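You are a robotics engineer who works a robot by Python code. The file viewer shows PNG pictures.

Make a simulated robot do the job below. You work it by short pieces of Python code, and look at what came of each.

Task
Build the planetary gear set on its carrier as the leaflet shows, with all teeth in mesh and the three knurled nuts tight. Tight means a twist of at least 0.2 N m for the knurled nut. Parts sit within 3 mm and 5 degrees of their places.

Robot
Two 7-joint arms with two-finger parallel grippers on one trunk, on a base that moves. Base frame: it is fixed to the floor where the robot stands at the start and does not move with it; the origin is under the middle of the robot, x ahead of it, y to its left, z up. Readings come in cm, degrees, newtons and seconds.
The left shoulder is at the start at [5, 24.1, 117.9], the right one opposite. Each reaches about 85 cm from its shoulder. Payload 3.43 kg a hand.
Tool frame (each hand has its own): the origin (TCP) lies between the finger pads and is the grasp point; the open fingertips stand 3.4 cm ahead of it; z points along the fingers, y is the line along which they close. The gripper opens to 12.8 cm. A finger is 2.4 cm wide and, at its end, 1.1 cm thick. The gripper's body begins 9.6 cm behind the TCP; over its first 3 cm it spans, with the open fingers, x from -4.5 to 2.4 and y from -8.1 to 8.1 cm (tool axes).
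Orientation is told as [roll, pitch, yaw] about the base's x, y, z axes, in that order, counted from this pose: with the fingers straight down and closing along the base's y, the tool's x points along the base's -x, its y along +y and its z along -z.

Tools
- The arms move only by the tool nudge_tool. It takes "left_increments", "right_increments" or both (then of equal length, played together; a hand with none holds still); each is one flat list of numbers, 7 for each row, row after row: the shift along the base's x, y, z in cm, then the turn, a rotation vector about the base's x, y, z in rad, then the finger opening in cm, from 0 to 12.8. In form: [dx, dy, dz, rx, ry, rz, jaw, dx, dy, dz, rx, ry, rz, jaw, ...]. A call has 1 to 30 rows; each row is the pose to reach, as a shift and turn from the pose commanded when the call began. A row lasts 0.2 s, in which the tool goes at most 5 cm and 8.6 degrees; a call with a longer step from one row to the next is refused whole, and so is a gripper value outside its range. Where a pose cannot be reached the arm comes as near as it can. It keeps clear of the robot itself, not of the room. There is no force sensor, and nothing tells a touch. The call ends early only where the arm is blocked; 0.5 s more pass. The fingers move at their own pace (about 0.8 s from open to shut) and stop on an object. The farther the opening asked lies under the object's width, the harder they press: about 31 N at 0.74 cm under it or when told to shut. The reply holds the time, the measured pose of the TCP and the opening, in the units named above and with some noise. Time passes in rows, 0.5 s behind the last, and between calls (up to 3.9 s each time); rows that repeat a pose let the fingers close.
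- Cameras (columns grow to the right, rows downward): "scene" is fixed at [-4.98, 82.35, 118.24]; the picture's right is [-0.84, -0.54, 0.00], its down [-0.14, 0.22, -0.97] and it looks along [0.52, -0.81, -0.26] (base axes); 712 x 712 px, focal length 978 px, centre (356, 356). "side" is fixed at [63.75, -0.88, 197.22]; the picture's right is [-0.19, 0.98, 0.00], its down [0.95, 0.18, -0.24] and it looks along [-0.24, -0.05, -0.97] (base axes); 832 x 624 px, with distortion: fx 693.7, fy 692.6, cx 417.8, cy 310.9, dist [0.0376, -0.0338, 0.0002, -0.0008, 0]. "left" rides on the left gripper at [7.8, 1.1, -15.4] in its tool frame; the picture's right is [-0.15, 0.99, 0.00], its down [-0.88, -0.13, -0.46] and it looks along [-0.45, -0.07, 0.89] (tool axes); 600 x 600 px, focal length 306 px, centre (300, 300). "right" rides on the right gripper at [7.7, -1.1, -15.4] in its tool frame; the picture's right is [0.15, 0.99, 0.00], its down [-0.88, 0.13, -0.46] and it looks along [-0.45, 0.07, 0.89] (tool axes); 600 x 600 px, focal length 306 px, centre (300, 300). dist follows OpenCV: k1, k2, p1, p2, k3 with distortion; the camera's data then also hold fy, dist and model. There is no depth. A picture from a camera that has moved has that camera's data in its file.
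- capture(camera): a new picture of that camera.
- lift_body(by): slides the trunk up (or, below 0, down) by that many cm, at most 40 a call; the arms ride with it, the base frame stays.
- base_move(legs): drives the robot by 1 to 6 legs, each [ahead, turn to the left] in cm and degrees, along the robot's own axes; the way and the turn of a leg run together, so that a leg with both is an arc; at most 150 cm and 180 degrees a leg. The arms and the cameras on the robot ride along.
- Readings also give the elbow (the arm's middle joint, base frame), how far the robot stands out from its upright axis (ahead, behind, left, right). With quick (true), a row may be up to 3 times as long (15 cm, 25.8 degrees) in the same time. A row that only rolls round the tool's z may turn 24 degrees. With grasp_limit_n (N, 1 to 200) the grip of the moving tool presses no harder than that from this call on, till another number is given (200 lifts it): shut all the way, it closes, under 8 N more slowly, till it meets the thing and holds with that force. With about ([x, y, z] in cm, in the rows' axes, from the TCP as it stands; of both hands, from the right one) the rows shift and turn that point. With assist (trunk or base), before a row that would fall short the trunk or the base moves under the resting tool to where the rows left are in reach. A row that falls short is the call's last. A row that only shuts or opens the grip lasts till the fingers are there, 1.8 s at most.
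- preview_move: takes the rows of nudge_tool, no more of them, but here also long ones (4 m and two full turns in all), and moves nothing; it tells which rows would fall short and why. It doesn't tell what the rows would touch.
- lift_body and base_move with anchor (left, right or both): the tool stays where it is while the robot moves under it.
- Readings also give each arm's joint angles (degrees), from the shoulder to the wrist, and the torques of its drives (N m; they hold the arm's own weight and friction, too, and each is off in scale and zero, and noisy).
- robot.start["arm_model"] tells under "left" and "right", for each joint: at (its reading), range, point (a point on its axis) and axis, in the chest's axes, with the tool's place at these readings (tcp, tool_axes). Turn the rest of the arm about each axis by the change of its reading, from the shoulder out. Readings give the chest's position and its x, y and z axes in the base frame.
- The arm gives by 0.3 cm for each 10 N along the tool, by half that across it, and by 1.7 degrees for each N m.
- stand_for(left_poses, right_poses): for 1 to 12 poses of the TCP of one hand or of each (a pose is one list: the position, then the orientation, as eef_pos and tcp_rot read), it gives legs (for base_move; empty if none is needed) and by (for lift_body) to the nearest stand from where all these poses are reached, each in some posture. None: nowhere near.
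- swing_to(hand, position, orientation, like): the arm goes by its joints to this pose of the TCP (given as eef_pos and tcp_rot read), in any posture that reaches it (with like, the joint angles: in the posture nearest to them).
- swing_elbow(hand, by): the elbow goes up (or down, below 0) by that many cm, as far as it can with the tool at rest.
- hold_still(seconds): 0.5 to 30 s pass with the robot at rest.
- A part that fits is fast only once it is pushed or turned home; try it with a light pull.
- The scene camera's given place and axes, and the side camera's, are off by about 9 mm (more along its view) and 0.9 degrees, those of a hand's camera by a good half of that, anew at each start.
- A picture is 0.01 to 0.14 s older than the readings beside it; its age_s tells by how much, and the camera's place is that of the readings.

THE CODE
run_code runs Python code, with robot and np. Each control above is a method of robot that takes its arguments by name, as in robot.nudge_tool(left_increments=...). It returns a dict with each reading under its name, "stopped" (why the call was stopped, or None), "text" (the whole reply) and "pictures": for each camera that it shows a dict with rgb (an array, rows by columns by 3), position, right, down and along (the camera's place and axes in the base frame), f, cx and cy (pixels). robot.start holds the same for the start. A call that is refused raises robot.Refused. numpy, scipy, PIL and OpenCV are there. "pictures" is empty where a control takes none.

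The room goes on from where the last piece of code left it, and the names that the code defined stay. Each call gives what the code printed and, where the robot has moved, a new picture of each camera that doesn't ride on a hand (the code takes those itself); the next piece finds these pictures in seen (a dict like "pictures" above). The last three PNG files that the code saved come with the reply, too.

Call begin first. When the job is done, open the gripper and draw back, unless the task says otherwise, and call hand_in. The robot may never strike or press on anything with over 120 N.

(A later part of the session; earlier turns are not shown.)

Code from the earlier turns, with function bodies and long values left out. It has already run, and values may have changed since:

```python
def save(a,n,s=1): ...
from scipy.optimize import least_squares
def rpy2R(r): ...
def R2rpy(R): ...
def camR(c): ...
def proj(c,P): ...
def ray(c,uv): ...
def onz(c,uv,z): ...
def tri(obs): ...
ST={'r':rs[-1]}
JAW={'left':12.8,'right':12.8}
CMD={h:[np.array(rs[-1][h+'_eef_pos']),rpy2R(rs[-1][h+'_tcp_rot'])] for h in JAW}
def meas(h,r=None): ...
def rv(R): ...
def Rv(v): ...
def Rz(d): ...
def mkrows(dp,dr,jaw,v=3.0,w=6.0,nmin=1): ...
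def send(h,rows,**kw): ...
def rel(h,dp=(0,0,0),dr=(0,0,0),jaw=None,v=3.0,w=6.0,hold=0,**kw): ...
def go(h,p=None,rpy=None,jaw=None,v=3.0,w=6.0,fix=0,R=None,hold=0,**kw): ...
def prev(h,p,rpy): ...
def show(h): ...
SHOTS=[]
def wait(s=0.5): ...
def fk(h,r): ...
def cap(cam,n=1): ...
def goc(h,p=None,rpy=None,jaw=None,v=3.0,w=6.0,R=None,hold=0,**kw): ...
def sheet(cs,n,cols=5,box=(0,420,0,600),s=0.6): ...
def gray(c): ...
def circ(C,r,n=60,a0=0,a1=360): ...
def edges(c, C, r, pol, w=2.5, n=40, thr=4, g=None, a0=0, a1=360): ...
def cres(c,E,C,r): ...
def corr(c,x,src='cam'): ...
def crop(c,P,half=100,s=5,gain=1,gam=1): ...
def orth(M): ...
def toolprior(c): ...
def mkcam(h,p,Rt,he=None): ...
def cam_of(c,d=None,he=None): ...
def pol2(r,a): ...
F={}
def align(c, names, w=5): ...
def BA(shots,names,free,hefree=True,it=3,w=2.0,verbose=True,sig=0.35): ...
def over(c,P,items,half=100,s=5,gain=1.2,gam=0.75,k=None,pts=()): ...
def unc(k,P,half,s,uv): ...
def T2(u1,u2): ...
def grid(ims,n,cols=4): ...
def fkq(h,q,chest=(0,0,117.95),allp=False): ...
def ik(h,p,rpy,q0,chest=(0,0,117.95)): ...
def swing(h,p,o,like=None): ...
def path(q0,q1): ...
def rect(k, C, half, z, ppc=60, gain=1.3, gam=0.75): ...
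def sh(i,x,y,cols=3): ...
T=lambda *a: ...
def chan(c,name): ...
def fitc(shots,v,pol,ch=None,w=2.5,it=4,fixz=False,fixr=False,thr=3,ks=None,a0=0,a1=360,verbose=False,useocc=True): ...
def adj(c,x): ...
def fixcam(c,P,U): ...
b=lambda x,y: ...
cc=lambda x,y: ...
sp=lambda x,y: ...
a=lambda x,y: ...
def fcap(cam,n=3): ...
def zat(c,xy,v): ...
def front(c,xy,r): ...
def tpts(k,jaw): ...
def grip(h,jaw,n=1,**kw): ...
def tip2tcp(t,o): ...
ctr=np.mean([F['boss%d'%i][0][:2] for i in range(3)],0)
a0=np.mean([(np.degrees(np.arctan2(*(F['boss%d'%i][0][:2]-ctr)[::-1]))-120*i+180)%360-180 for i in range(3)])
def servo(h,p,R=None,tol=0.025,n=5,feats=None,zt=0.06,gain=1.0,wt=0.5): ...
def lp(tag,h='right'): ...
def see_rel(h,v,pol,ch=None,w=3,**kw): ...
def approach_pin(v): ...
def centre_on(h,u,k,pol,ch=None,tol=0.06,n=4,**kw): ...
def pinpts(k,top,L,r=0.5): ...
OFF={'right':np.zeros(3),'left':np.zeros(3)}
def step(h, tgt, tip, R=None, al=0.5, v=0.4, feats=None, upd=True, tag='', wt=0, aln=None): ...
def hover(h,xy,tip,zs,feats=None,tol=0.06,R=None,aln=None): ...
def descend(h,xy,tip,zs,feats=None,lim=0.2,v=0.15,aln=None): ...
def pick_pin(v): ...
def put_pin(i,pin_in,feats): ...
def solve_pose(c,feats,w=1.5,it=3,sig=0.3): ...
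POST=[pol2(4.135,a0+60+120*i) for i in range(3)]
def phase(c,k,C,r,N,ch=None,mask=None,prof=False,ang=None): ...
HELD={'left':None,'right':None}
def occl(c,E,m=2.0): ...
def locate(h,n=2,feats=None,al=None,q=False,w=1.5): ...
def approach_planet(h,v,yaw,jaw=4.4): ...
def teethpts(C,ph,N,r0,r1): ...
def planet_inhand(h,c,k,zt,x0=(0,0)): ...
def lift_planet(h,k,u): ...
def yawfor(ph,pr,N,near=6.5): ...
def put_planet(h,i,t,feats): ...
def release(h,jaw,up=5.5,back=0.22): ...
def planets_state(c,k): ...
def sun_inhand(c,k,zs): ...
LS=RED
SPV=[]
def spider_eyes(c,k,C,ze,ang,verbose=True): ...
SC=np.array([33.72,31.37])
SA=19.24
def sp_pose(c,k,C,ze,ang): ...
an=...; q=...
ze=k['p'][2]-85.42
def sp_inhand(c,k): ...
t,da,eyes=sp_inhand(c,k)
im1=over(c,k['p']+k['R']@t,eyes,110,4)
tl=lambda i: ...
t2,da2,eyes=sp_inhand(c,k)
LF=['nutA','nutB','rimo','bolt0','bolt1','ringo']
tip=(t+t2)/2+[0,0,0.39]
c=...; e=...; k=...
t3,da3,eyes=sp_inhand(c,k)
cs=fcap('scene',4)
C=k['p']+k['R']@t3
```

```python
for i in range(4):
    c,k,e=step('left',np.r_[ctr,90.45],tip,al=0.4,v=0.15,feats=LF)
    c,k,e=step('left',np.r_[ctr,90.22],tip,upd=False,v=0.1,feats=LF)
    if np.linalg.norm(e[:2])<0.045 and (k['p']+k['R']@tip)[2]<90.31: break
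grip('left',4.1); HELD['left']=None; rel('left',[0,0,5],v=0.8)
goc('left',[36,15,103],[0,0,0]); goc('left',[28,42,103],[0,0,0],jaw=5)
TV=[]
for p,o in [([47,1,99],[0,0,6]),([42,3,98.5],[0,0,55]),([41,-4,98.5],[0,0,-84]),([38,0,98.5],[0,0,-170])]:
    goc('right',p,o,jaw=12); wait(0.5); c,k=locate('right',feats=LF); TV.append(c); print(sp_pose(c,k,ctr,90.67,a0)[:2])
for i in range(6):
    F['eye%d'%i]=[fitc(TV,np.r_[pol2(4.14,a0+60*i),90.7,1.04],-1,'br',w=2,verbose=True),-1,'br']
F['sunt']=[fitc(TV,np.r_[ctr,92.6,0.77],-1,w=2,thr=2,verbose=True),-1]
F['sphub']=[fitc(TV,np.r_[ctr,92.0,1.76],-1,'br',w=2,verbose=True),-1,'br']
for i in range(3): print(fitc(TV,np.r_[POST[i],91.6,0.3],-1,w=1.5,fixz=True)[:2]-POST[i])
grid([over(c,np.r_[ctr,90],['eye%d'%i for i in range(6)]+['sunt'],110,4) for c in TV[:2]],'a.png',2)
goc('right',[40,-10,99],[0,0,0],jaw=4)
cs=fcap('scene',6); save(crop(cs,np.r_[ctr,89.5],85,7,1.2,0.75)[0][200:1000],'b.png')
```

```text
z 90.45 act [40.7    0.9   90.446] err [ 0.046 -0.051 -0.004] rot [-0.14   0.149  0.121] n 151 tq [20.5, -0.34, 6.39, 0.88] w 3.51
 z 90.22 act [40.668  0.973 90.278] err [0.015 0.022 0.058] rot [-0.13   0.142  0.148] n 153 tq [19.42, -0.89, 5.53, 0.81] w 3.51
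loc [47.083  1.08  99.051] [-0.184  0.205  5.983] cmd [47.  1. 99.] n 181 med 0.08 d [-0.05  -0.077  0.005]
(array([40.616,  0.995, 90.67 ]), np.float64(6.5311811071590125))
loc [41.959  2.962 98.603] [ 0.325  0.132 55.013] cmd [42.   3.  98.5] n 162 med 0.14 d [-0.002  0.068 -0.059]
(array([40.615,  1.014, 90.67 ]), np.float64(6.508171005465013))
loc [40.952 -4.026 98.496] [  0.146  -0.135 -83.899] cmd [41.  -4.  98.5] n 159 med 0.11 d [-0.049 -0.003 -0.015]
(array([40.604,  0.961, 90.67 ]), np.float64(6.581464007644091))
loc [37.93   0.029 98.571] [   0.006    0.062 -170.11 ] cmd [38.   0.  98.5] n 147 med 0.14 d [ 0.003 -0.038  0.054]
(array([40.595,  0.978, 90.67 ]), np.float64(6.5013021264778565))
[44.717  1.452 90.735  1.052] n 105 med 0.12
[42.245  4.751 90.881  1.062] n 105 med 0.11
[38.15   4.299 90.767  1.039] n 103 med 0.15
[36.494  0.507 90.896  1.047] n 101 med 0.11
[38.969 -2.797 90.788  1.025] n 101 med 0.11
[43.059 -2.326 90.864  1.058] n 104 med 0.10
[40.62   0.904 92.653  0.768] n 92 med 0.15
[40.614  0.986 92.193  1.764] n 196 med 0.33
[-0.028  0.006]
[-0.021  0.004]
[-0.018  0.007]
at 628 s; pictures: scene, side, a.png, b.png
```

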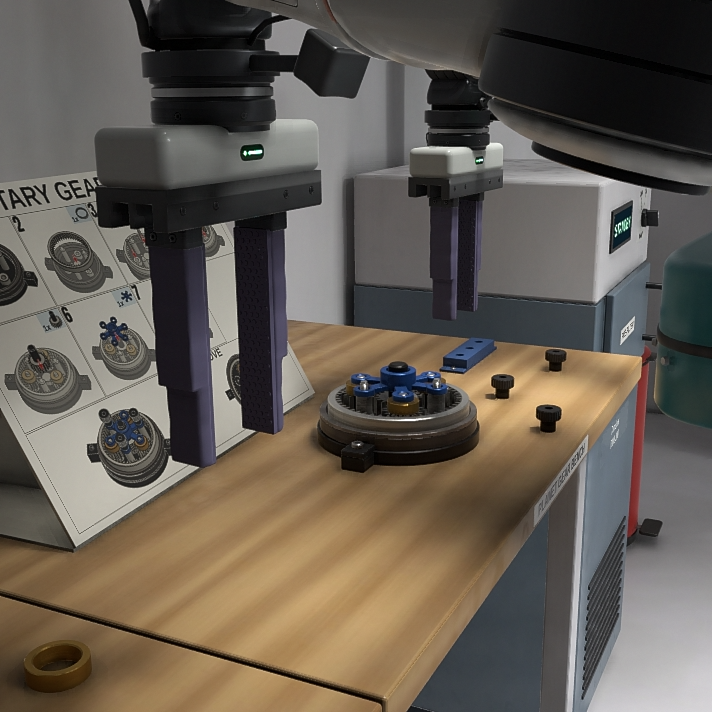

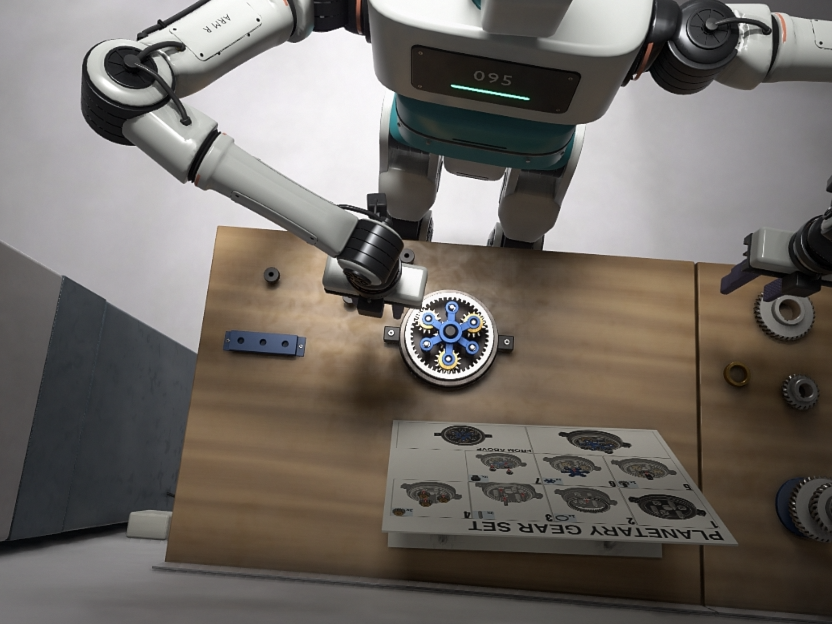

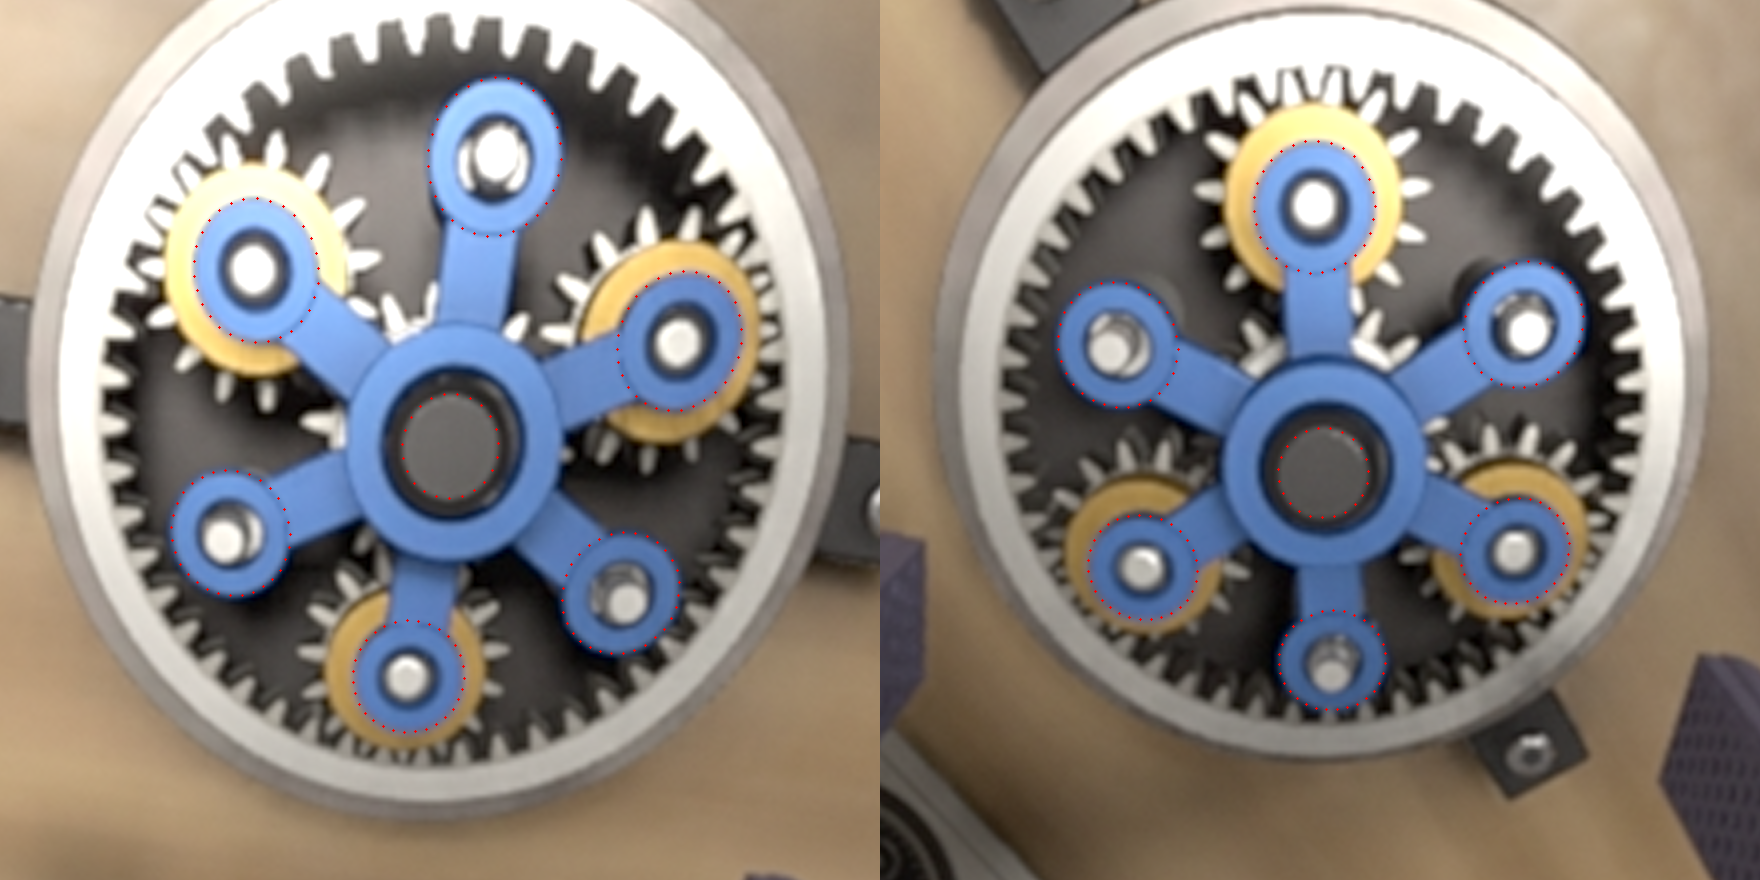

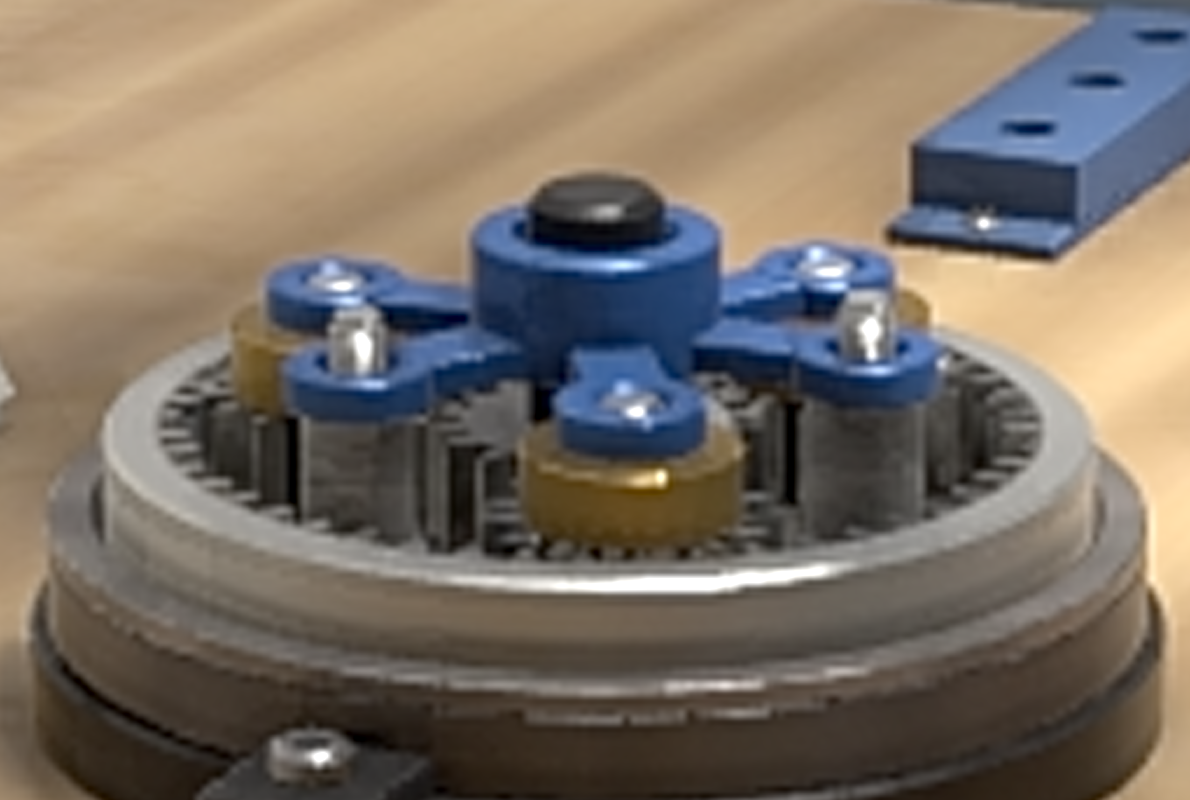

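```python
ZN=87.46
def pick_nut(name,yaw=0):
    h='right'; v=F[name][0].copy(); v[2]=ZN; v[3]=0.38
    goc(h,np.r_[v[:2],96.5],[0,0,yaw],jaw=4.0,v=2.5); goc(h,np.r_[v[:2],91.7],v=1); wait(0.5)
    c,k,u=see_rel(h,v,1,thr=4); print('hover',u[:3]-k['p'],u[:3]-v[:3]); assert np.linalg.norm(u[:2]-v[:2])<0.25
    goc(h,np.r_[v[:2],90.07],v=0.5); wait(0.5)
    c,k,u=see_rel(h,v,1,thr=4); print('down',u[:3]-k['p'],u[:3]-v[:3],k['p'])
    k,u=centre_on(h,u,k,1,thr=4,tol=0.045,n=7)
    zt=k['p'][2]-ZN; im0=over(SHOTS[-1],u[:3],[u,np.r_[u[:3],1.3]],40,7,1.6)
    grip(h,2.9); grip(h,1.6); print('w',ST['r'][h+'_gripper_width'])
    rel(h,[0,0,1.0],v=0.4); rel(h,[0,0,8.3],v=1.5); wait(0.5)
    c=cap(h,3); k=cam_of(c); t,im1=nut_inhand(c,k,zt)
    HELD[h]=[[np.r_[t,1.35],np.r_[t+[0,0,1],1.35],np.r_[t+[0,0,2.4],0.85]]]
    return t,[im0,im1]
def nut_inhand(c,k,zt,q=False):
    C=k['p']+k['R']@[0,0,zt]; u=fitc([c],np.r_[C,0.38],1,w=2.5,fixz=True,it=5,thr=4); t=k['R'].T@(u[:3]-k['p'])
    if not q: print('nut in hand',t,u[3])
    return t,over(c,u[:3],[u,np.r_[u[:3],1.3],np.r_[u[:3]-[0,0,2.4],0.8]],40,7,1.6)
t,ims=pick_nut('nutC',0)
LN=['rimo','bolt0','bolt1','ringo','nutA','nutB','sunt']+['eye%d'%i for i in range(6)]
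print(prev('right',np.r_[POST[0],98.5],[0,0,60]))
goc('right',[40,-10,99.3],[0,0,30],v=2.5); goc('right',np.r_[POST[0],98.5],[0,0,60],v=2); wait(0.5); show('right')
c,k=locate('right',feats=LN); t2,im=nut_inhand(c,k,t[2]); cs=fcap('scene',4); C=k['p']+k['R']@t2
grid(ims+[im,over(cs,C-[0,0,2],[np.r_[C,1.3],np.r_[C-[0,0,2.4],0.8],np.r_[POST[0],91.6,0.3]],28,10,1.5)],'a.png',2)
```

```text
hover [ 0.083  0.114 -4.436] [0.005 0.    0.   ]
down [ 0.066 -0.053 -2.639] [-0.027  0.035  0.   ] [ 35.672 -29.625  90.099]
  rel [-0.017  0.09  -2.723]
  rel [ 0.001 -0.063 -2.661]
  rel [ 0.002 -0.053 -2.66 ]
  rel [ 0.002 -0.056 -2.66 ]
  rel [-0.093  0.089 -2.596]
  rel [-0.019 -0.059 -2.585]
  rel [ 0.103 -0.005 -2.668]
w 2.48
nut in hand [-0.096  0.026  2.668] 0.4177135789214503
every row is in reach
right [42.34, 4.66, 98.52] [-0.1, -0.1, 60.0] w 2.48 q [104.4, 3.6, -103.2, 86.7, -74.8, 79.0, -160.1] elb [35.32, -24.34, 127.32] chest [0.05, -0.03, 120.08]
loc [42.313  4.624 98.514] [-0.126 -0.034 60.063] cmd [42.305  4.741 98.5  ] n 246 med 0.08 d [-0.094 -0.016 -0.032]
nut in hand [-0.097  0.025  2.668] 0.41463083367537784
at 650 s; pictures: scene, side, a.png
```

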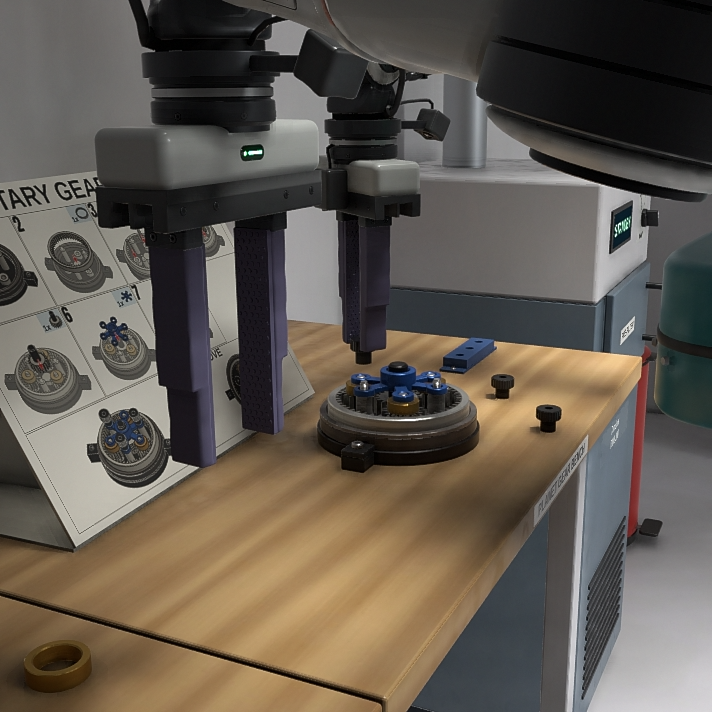

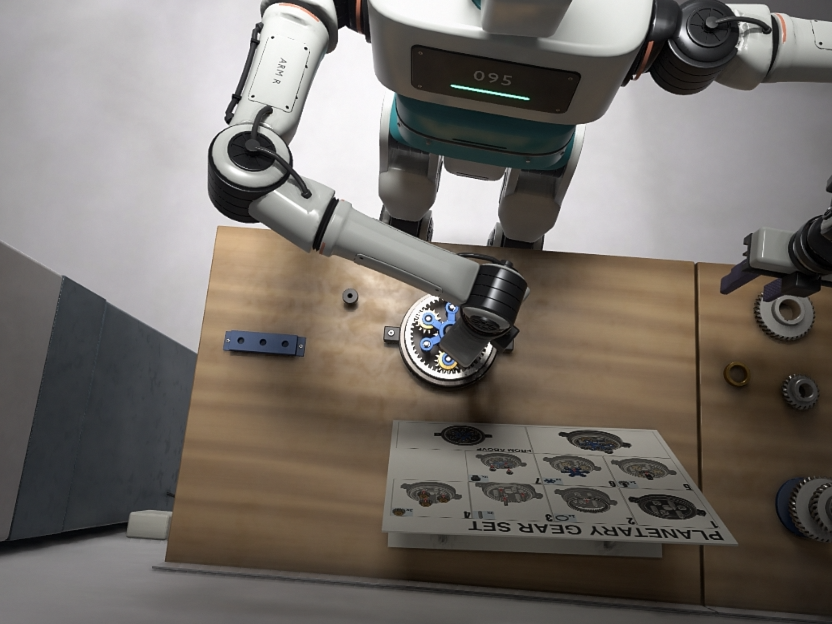

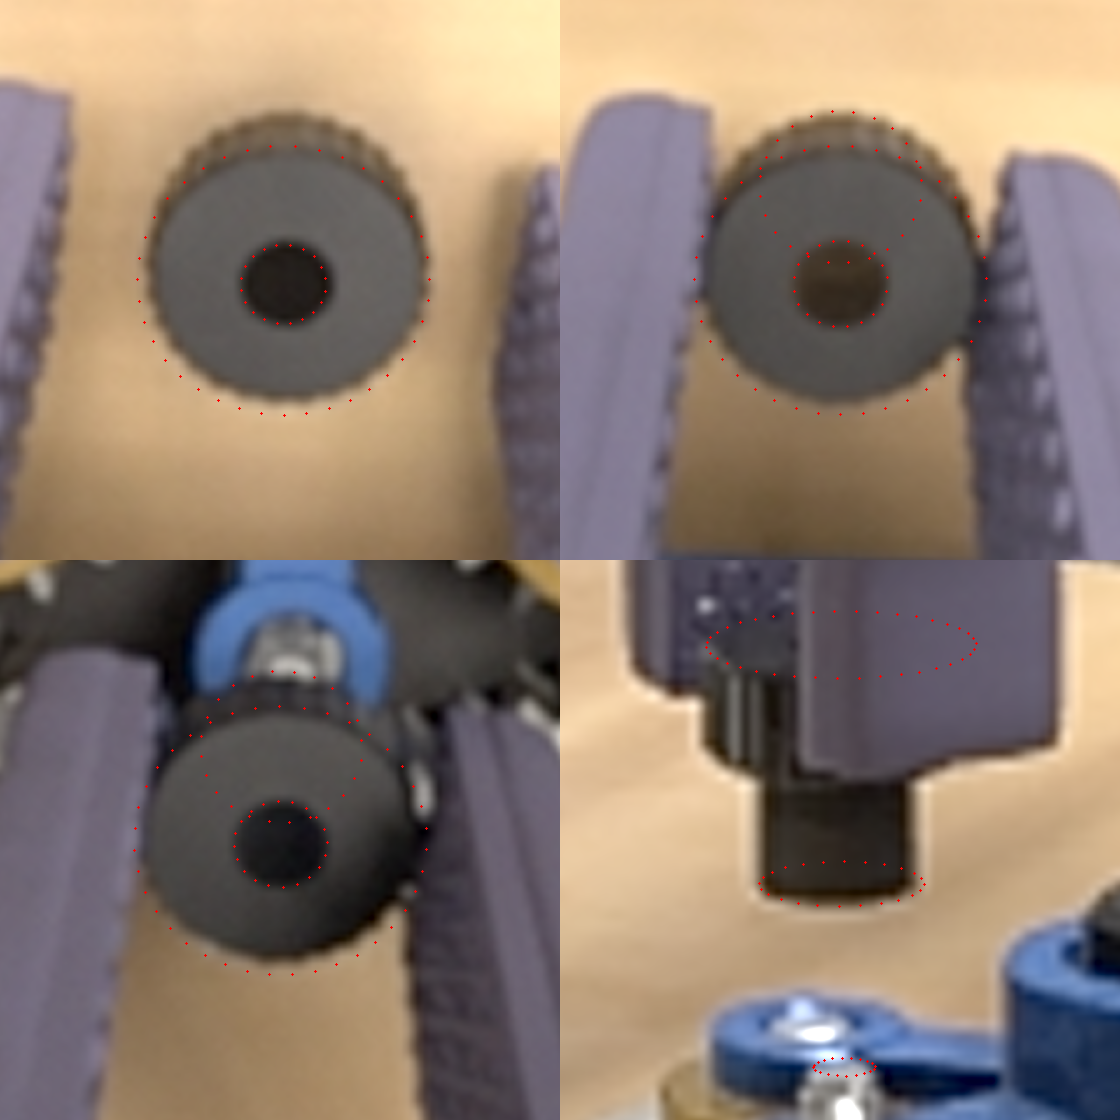

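```python
tip=(t+t2)/2+[0.015,0,2.41]
STUD=[POST[i]+[-0.01,0.003] for i in range(3)]
c,k,e=hover('right',STUD[0],tip,[92.7,92.3,92.05,91.85],LN,tol=0.05)
c,k,e=descend('right',STUD[0],tip,[91.65,91.5,91.35,91.2,91.05,90.9,90.75],LN,lim=0.16,v=0.1)
t3,im=nut_inhand(c,k,t[2]); cs=fcap('scene',4); C=k['p']+k['R']@t3
grid([im,over(cs,C-[0,0,2],[np.r_[C-[0,0,2.4],0.8],np.r_[POST[0],91.6,0.3]],28,10,1.5)],'a.png',2)
```

```text
z 92.70 act [42.224  4.702 92.609] err [-0.071 -0.042 -0.091] rot [-0.026 -0.116  0.05 ] n 235 tq [13.56, 1.52, 4.98, -1.51] w 2.48
 z 92.30 act [42.311  4.686 92.275] err [ 0.016 -0.058 -0.025] rot [-0.049 -0.116  0.097] n 236 tq [13.58, 2.38, 4.97, -1.21] w 2.48
 z 92.05 act [42.315  4.686 92.054] err [ 0.021 -0.058  0.004] rot [-0.049 -0.098  0.079] n 227 tq [13.24, 1.9, 5.09, -1.14] w 2.48
 z 91.85 act [42.257  4.774 91.83 ] err [-0.038  0.03  -0.02 ] rot [-0.043 -0.119  0.067] n 239 tq [13.64, 2.23, 5.08, -1.16] w 2.48
 z 91.65 act [42.364  4.811 91.826] err [0.069 0.066 0.176] rot [-0.022 -0.129  0.059] n 242 tq [13.28, 1.01, 4.91, -1.39] w 2.48
blocked
nut in hand [-0.024  0.031  2.668] 0.35515148766254323
at 655 s; pictures: scene, side, a.png
```

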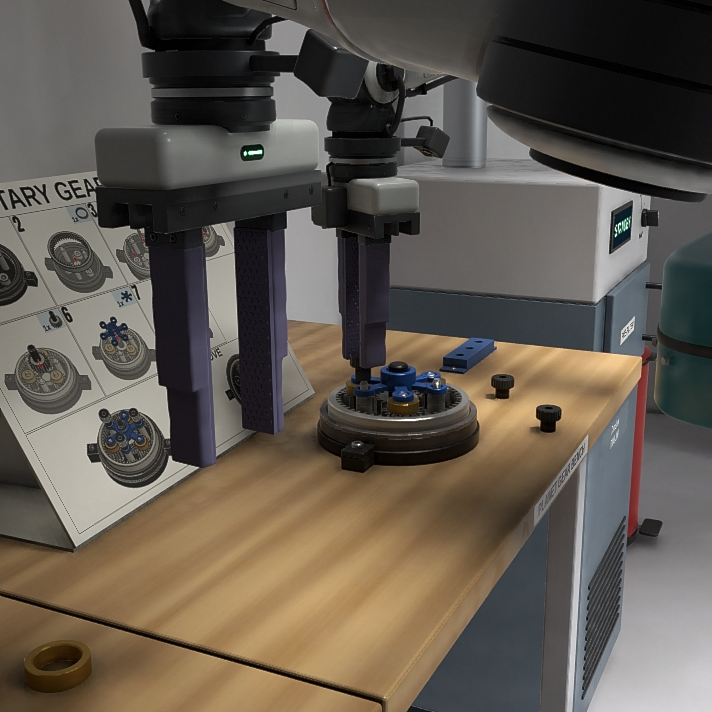

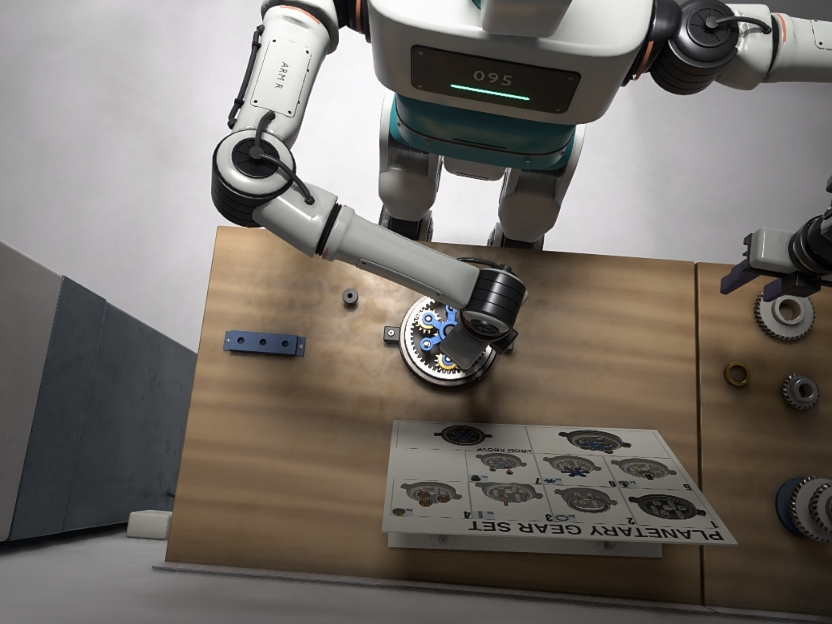

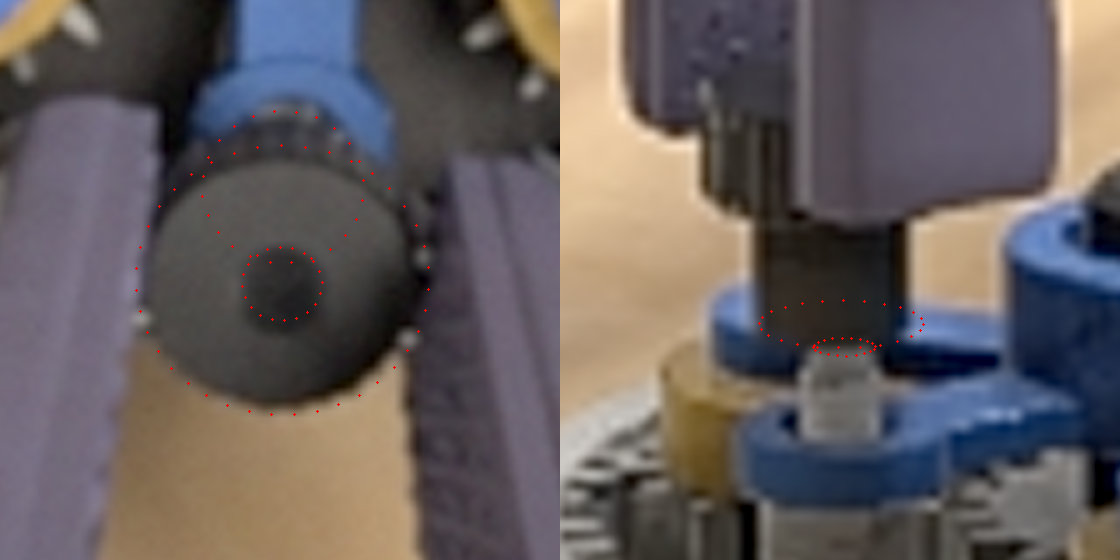

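```python
def settle_on(h,xy,tip,zs,feats,zfree,lim=0.25):
    for z in zs:
        c,k,e=step(h,np.r_[xy,z],tip,v=0.1,feats=feats,upd=z>zfree,al=0.25)
        if e[2]>lim: print('blocked'); break
    return c,k,e
c,k,e=settle_on('right',STUD[0],tip,[91.8,91.68,91.55,91.42,91.3,91.18,91.05,90.9,90.75],LN,91.6)
t3,im=nut_inhand(c,k,t[2]); cs=fcap('scene',4); C=k['p']+k['R']@t2
grid([im,over(cs,C-[0,0,2],[np.r_[C-[0,0,2.4],0.8],np.r_[POST[0],91.6,0.3]],28,10,1.5)],'a.png',2)
```

```text
z 91.80 act [42.338  4.828 91.884] err [0.043 0.083 0.084] rot [-0.054 -0.118  0.089] n 240 tq [14.14, 2.43, 5.04, -1.19] w 2.48
 z 91.68 act [42.28   4.815 91.79 ] err [-0.015  0.071  0.11 ] rot [-0.043 -0.112  0.043] n 240 tq [13.44, 2.02, 5.21, -1.22] w 2.48
 z 91.55 act [42.179  4.923 91.65 ] err [-0.115  0.179  0.1  ] rot [-0.006 -0.121  0.1  ] n 241 tq [13.6, 1.43, 4.93, -1.29] w 2.48
 z 91.42 act [42.287  4.761 91.395] err [-0.008  0.017 -0.025] rot [-0.061 -0.097  0.066] n 235 tq [13.43, 1.05, 5.38, -0.96] w 2.48
 z 91.30 act [42.285  4.762 91.395] err [-0.01   0.017  0.095] rot [-0.115 -0.177  0.053] n 235 tq [11.63, -0.34, 5.13, -0.87] w 2.45
 z 91.18 act [42.283  4.763 91.39 ] err [-0.012  0.019  0.21 ] rot [-0.132 -0.142  0.043] n 237 tq [11.11, -0.7, 4.48, -0.44] w 2.45
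 z 91.05 act [42.285  4.762 91.391] err [-0.01   0.018  0.341] rot [-0.098 -0.118  0.025] n 237 tq [10.91, 0.73, 3.89, -0.47] w 2.45
blocked
nut in hand [0.038 0.014 2.668] 0.3216382242664431
at 660 s; pictures: scene, side, a.png
```

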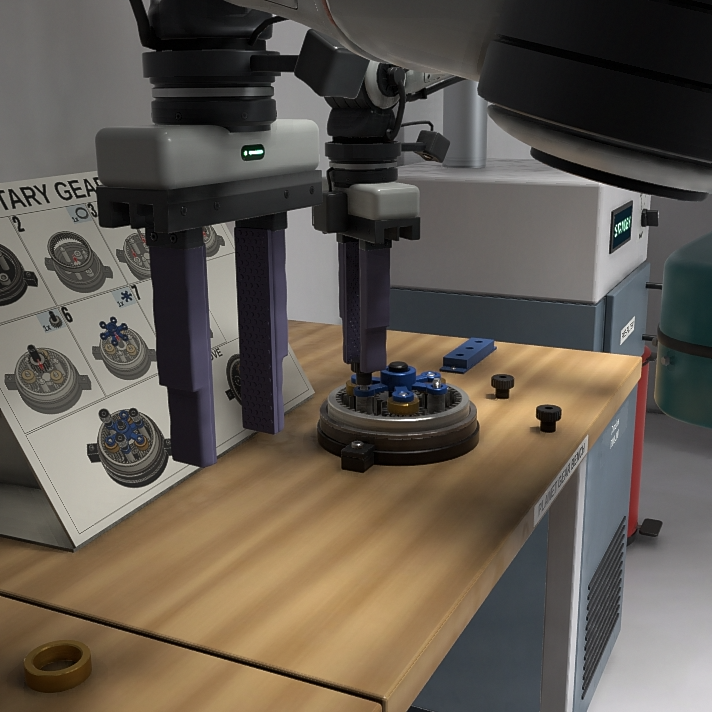

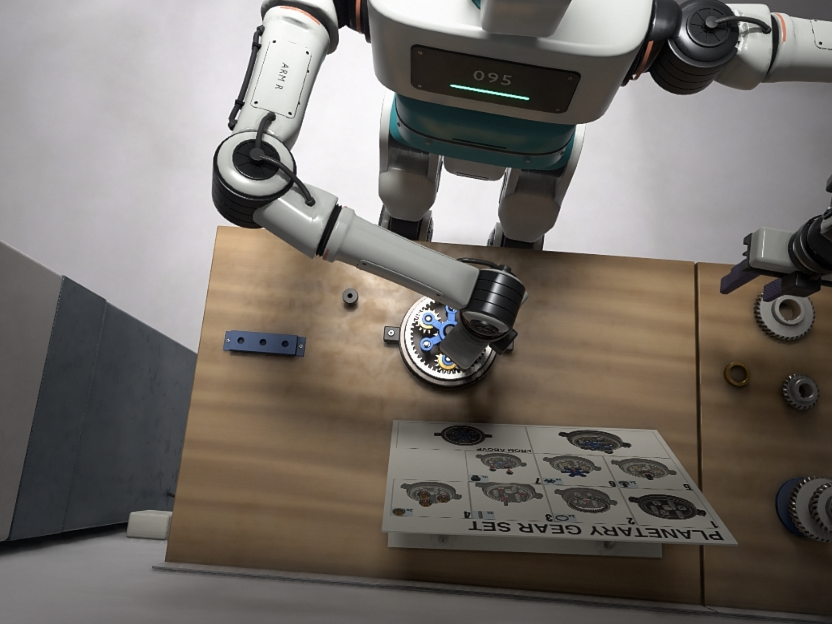

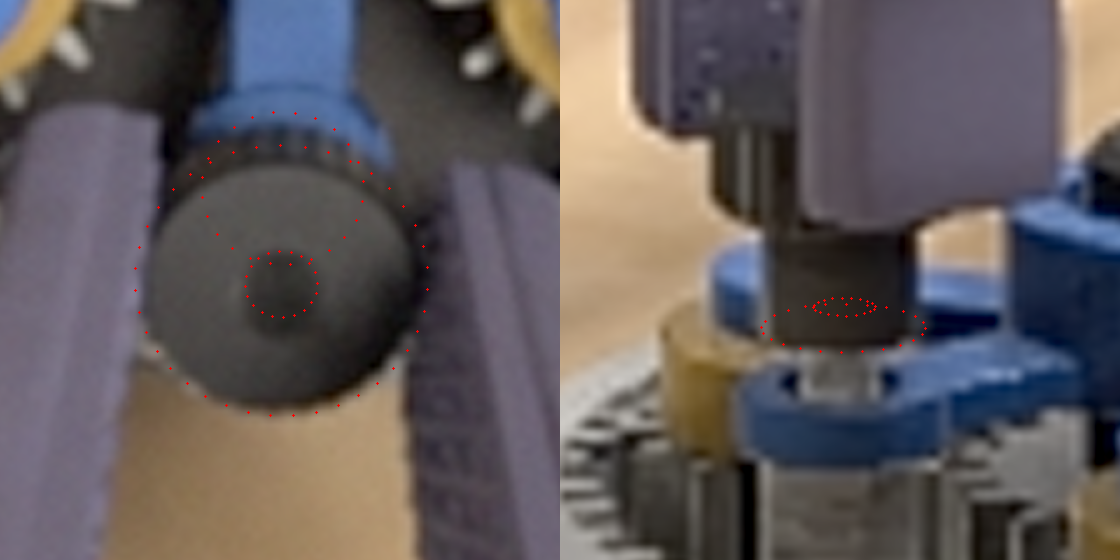

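```python
def turn(h,deg,xy,z,tip,feats,w=8.0,tag='',hold=0):
    p0,Rc=CMD[h]; a=p0+Rc@tip; b=np.r_[xy,z]-OFF[h]; n=max(1,int(np.ceil(abs(deg)/w))); rows=[]
    for i in range(1,n+1):
        s=i/n; Q=Rz(deg*s); rows.append(list(np.r_[a+(b-a)*s-Q@Rc@tip-p0,0,0,np.radians(deg*s),JAW[h]]))
    r=send(h,rows+[rows[-1]]*hold)
    c,k=locate(h,n=1,feats=feats,q=True); act=k['p']+k['R']@tip; er=np.degrees(rv(k['R']@CMD[h][1].T))
    print(tag,'yaw %.0f q7 %.1f'%(R2rpy(CMD[h][1])[2],r[h+'_joint angles'][6]),'act',act,'dz %.2f'%(act[2]-z),'rot',er,'tq',r[h+'_joint torques'][4:],'w',r[h+'_gripper_width'],'n',sum(len(E) for _,_,E in c['ob']))
    return c,k,act,er,r[h+'_joint torques'][6]
za=91.39
for i in range(8):
    c,k,act,er,tq=turn('right',-40,STUD[0],za-0.17,tip,LN); za=act[2]
    if abs(tq)>0.35 or abs(er[2])>0.9: break
cs=fcap('scene',4); C=k['p']+k['R']@t2
grid([over(c,C,[np.r_[C,0.38]],40,7,1.6),over(cs,np.r_[POST[0],91.8],[],28,10,1.5)],'a.png',2)
```

```text
yaw 20 q7 -120.1 act [42.321  4.758 91.363] dz 0.14 rot [ 0.046 -0.226  0.09 ] tq [0.21, -0.12, -0.01] w 2.45 n 253
 yaw -20 q7 -80.1 act [42.343  4.715 91.332] dz 0.14 rot [-0.04  -0.468 -0.323] tq [0.81, -0.01, -0.06] w 2.45 n 256
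 yaw -60 q7 -42.1 act [42.315  4.701 91.32 ] dz 0.16 rot [-0.213 -0.295 -0.051] tq [0.41, -0.23, -0.07] w 2.46 n 205
 yaw -100 q7 -4.3 act [42.285  4.676 91.298] dz 0.15 rot [-0.123 -0.1   -0.2  ] tq [0.47, -0.28, -0.01] w 2.46 n 149
 yaw -140 q7 32.4 act [42.26   4.695 91.304] dz 0.18 rot [-0.086 -0.093 -0.279] tq [0.56, -0.28, -0.03] w 2.46 n 114
 yaw -180 q7 69.4 act [42.262  4.728 91.272] dz 0.14 rot [-0.313  0.001 -0.027] tq [0.38, -0.57, -0.05] w 2.46 n 195
 yaw 140 q7 108.6 act [42.242  4.749 91.258] dz 0.16 rot [-0.035  0.065  0.039] tq [-0.01, -0.33, -0.03] w 2.46 n 239
 yaw 100 q7 147.4 act [42.256  4.758 91.227] dz 0.14 rot [0.058 0.049 0.057] tq [0.22, -0.07, -0.02] w 2.46 n 250
at 670 s; pictures: scene, side, a.png
```

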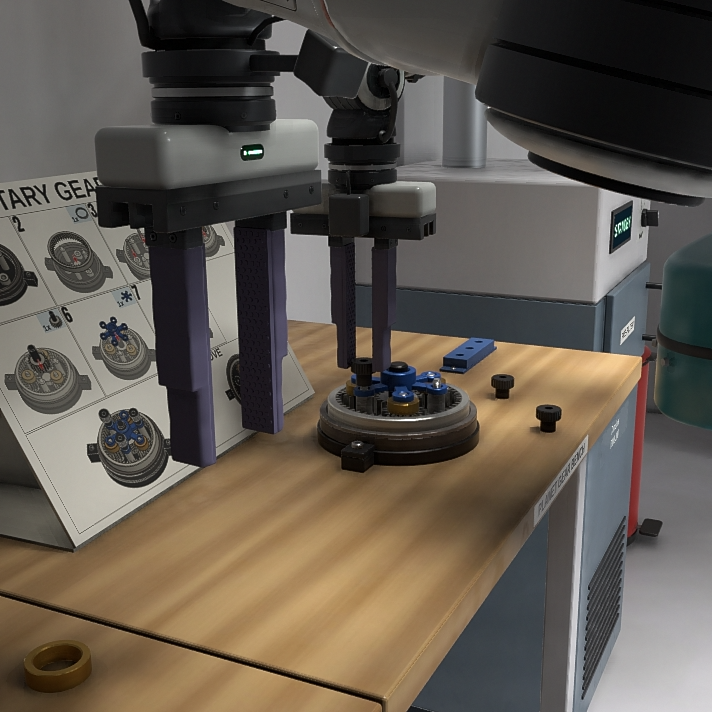

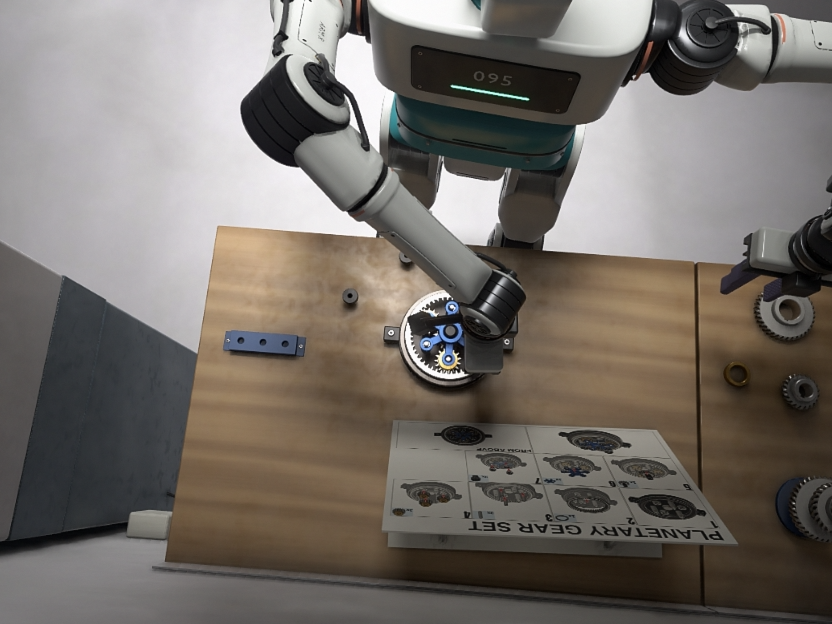

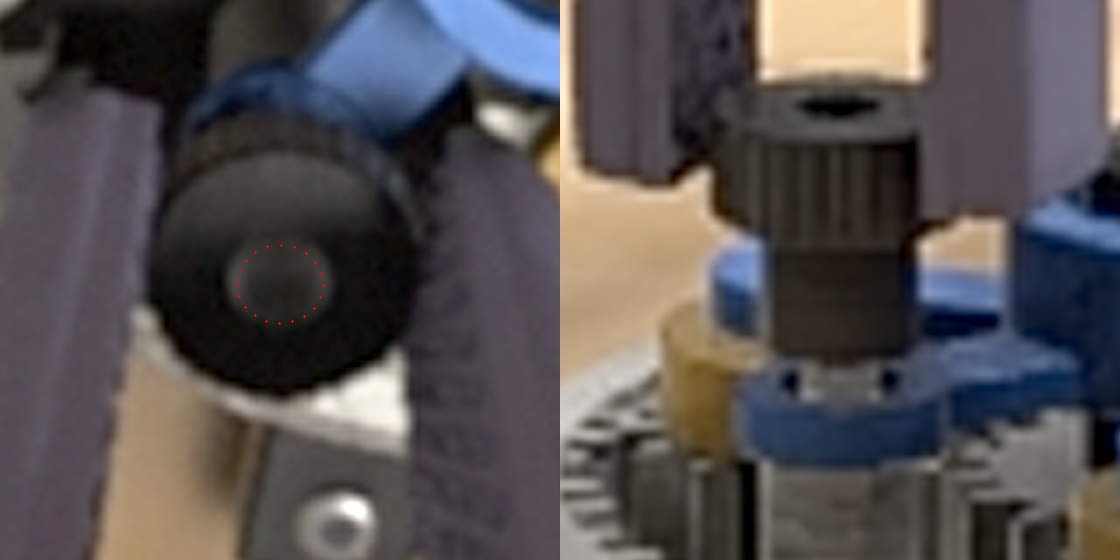

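```python
def regrip(h,xy,zb,feats,y0=60,back=None):
    # zb: height of the nut's bottom
    p0,Rc=CMD[h]; c,k=locate(h,n=1,feats=feats,q=True)
    rel(h,[0,0,(k['p'][2]-OFF[h][2])-p0[2]],v=0.2); grip(h,3.0)
    tp=np.array([0,0,5.06]); goc(h,np.r_[xy,zb+5.06]-OFF[h],v=0.2)
    back=(ST['r'][h+'_joint angles'][6]+158) if back is None else back
    n=int(np.ceil(back/16)); send(h,[[0,0,0,0,0,np.radians(back*(i+1)/n),3.0] for i in range(n)]); wait(0.5)
    for i in range(5):
        c,k,e=step(h,np.r_[xy,zb+(0.0 if i%2==0 else 0.1)],tp,al=0.35,v=0.2,feats=feats,tag='  centre')
        if np.linalg.norm(e[:2])<0.07 and i>=0 and -0.12<e[2]<0.15: break
    grip(h,1.6); wait(0.5); c,k=locate(h,n=1,feats=feats,q=True)
    tip=k['R'].T@(np.r_[xy,zb]-k['p']); tip[1]=0.01; print('regrip tip',tip,'w',ST['r'][h+'_gripper_width'],'tq',ST['r'][h+'_joint torques'][6]); return tip
def stroke(h,xy,za,tip,feats,zfine=90.98,push=0.08):
    tq=0
    while ST['r'][h+'_joint angles'][6]<140:
        d=40 if za>zfine else 16
        c,k,act,er,tq=turn(h,-d,xy,za-push-0.2*d/360,tip,feats); za=act[2]
        if abs(tq)>0.14 or er[2]>0.6 or ST['r']['stopped']: return za,True
    return za,False
tip=regrip('right',STUD[0],za,LN)
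za,hit=stroke('right',STUD[0],za,tip,LN); print(za,hit)
cs=fcap('scene',4); save(over(cs,np.r_[POST[0],91.8],[],28,10,1.5),'a.png')
```

```text
centre z 91.23 act [42.3    4.791 91.279] err [0.005 0.047 0.052] rot [0.086 0.086 0.027] n 237 tq [13.57, 1.12, 5.14, -0.77] w 2.95
regrip tip [0.039 0.01  5.119] w 2.49 tq -0.06
 yaw 6 q7 -104.9 act [42.302  4.736 91.206] dz 0.08 rot [ 0.004 -0.023  0.079] tq [0.34, -0.23, 0.01] w 2.49 n 248
 yaw -35 q7 -65.5 act [42.3    4.713 91.181] dz 0.08 rot [-0.023 -0.033  0.071] tq [-0.29, -0.4, -0.05] w 2.49 n 254
 yaw -75 q7 -25.7 act [42.281  4.699 91.165] dz 0.09 rot [-0.189 -0.112 -0.15 ] tq [0.46, -0.38, -0.05] w 2.49 n 170
 yaw -114 q7 13.3 act [42.256  4.698 91.163] dz 0.10 rot [-0.138 -0.013  0.068] tq [0.31, -0.2, -0.03] w 2.48 n 117
 yaw -154 q7 51.8 act [42.251  4.718 91.109] dz 0.05 rot [-0.163  0.09   0.119] tq [0.15, -0.21, -0.02] w 2.48 n 170
 yaw 166 q7 89.2 act [42.267  4.761 91.149] dz 0.14 rot [-0.085  0.254 -0.021] tq [-0.13, -0.28, -0.05] w 2.48 n 208
 yaw 125 q7 126.2 act [42.253  4.757 91.093] dz 0.05 rot [0.105 0.162 0.037] tq [0.22, 0.01, -0.06] w 2.48 n 247
 yaw 86 q7 162.0 act [42.279  4.763 91.095] dz 0.10 rot [ 0.286 -0.105 -0.232] tq [0.24, 0.21, -0.09] w 2.48 n 239
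91.09487447654308 False
at 690 s; pictures: scene, side, a.png
```

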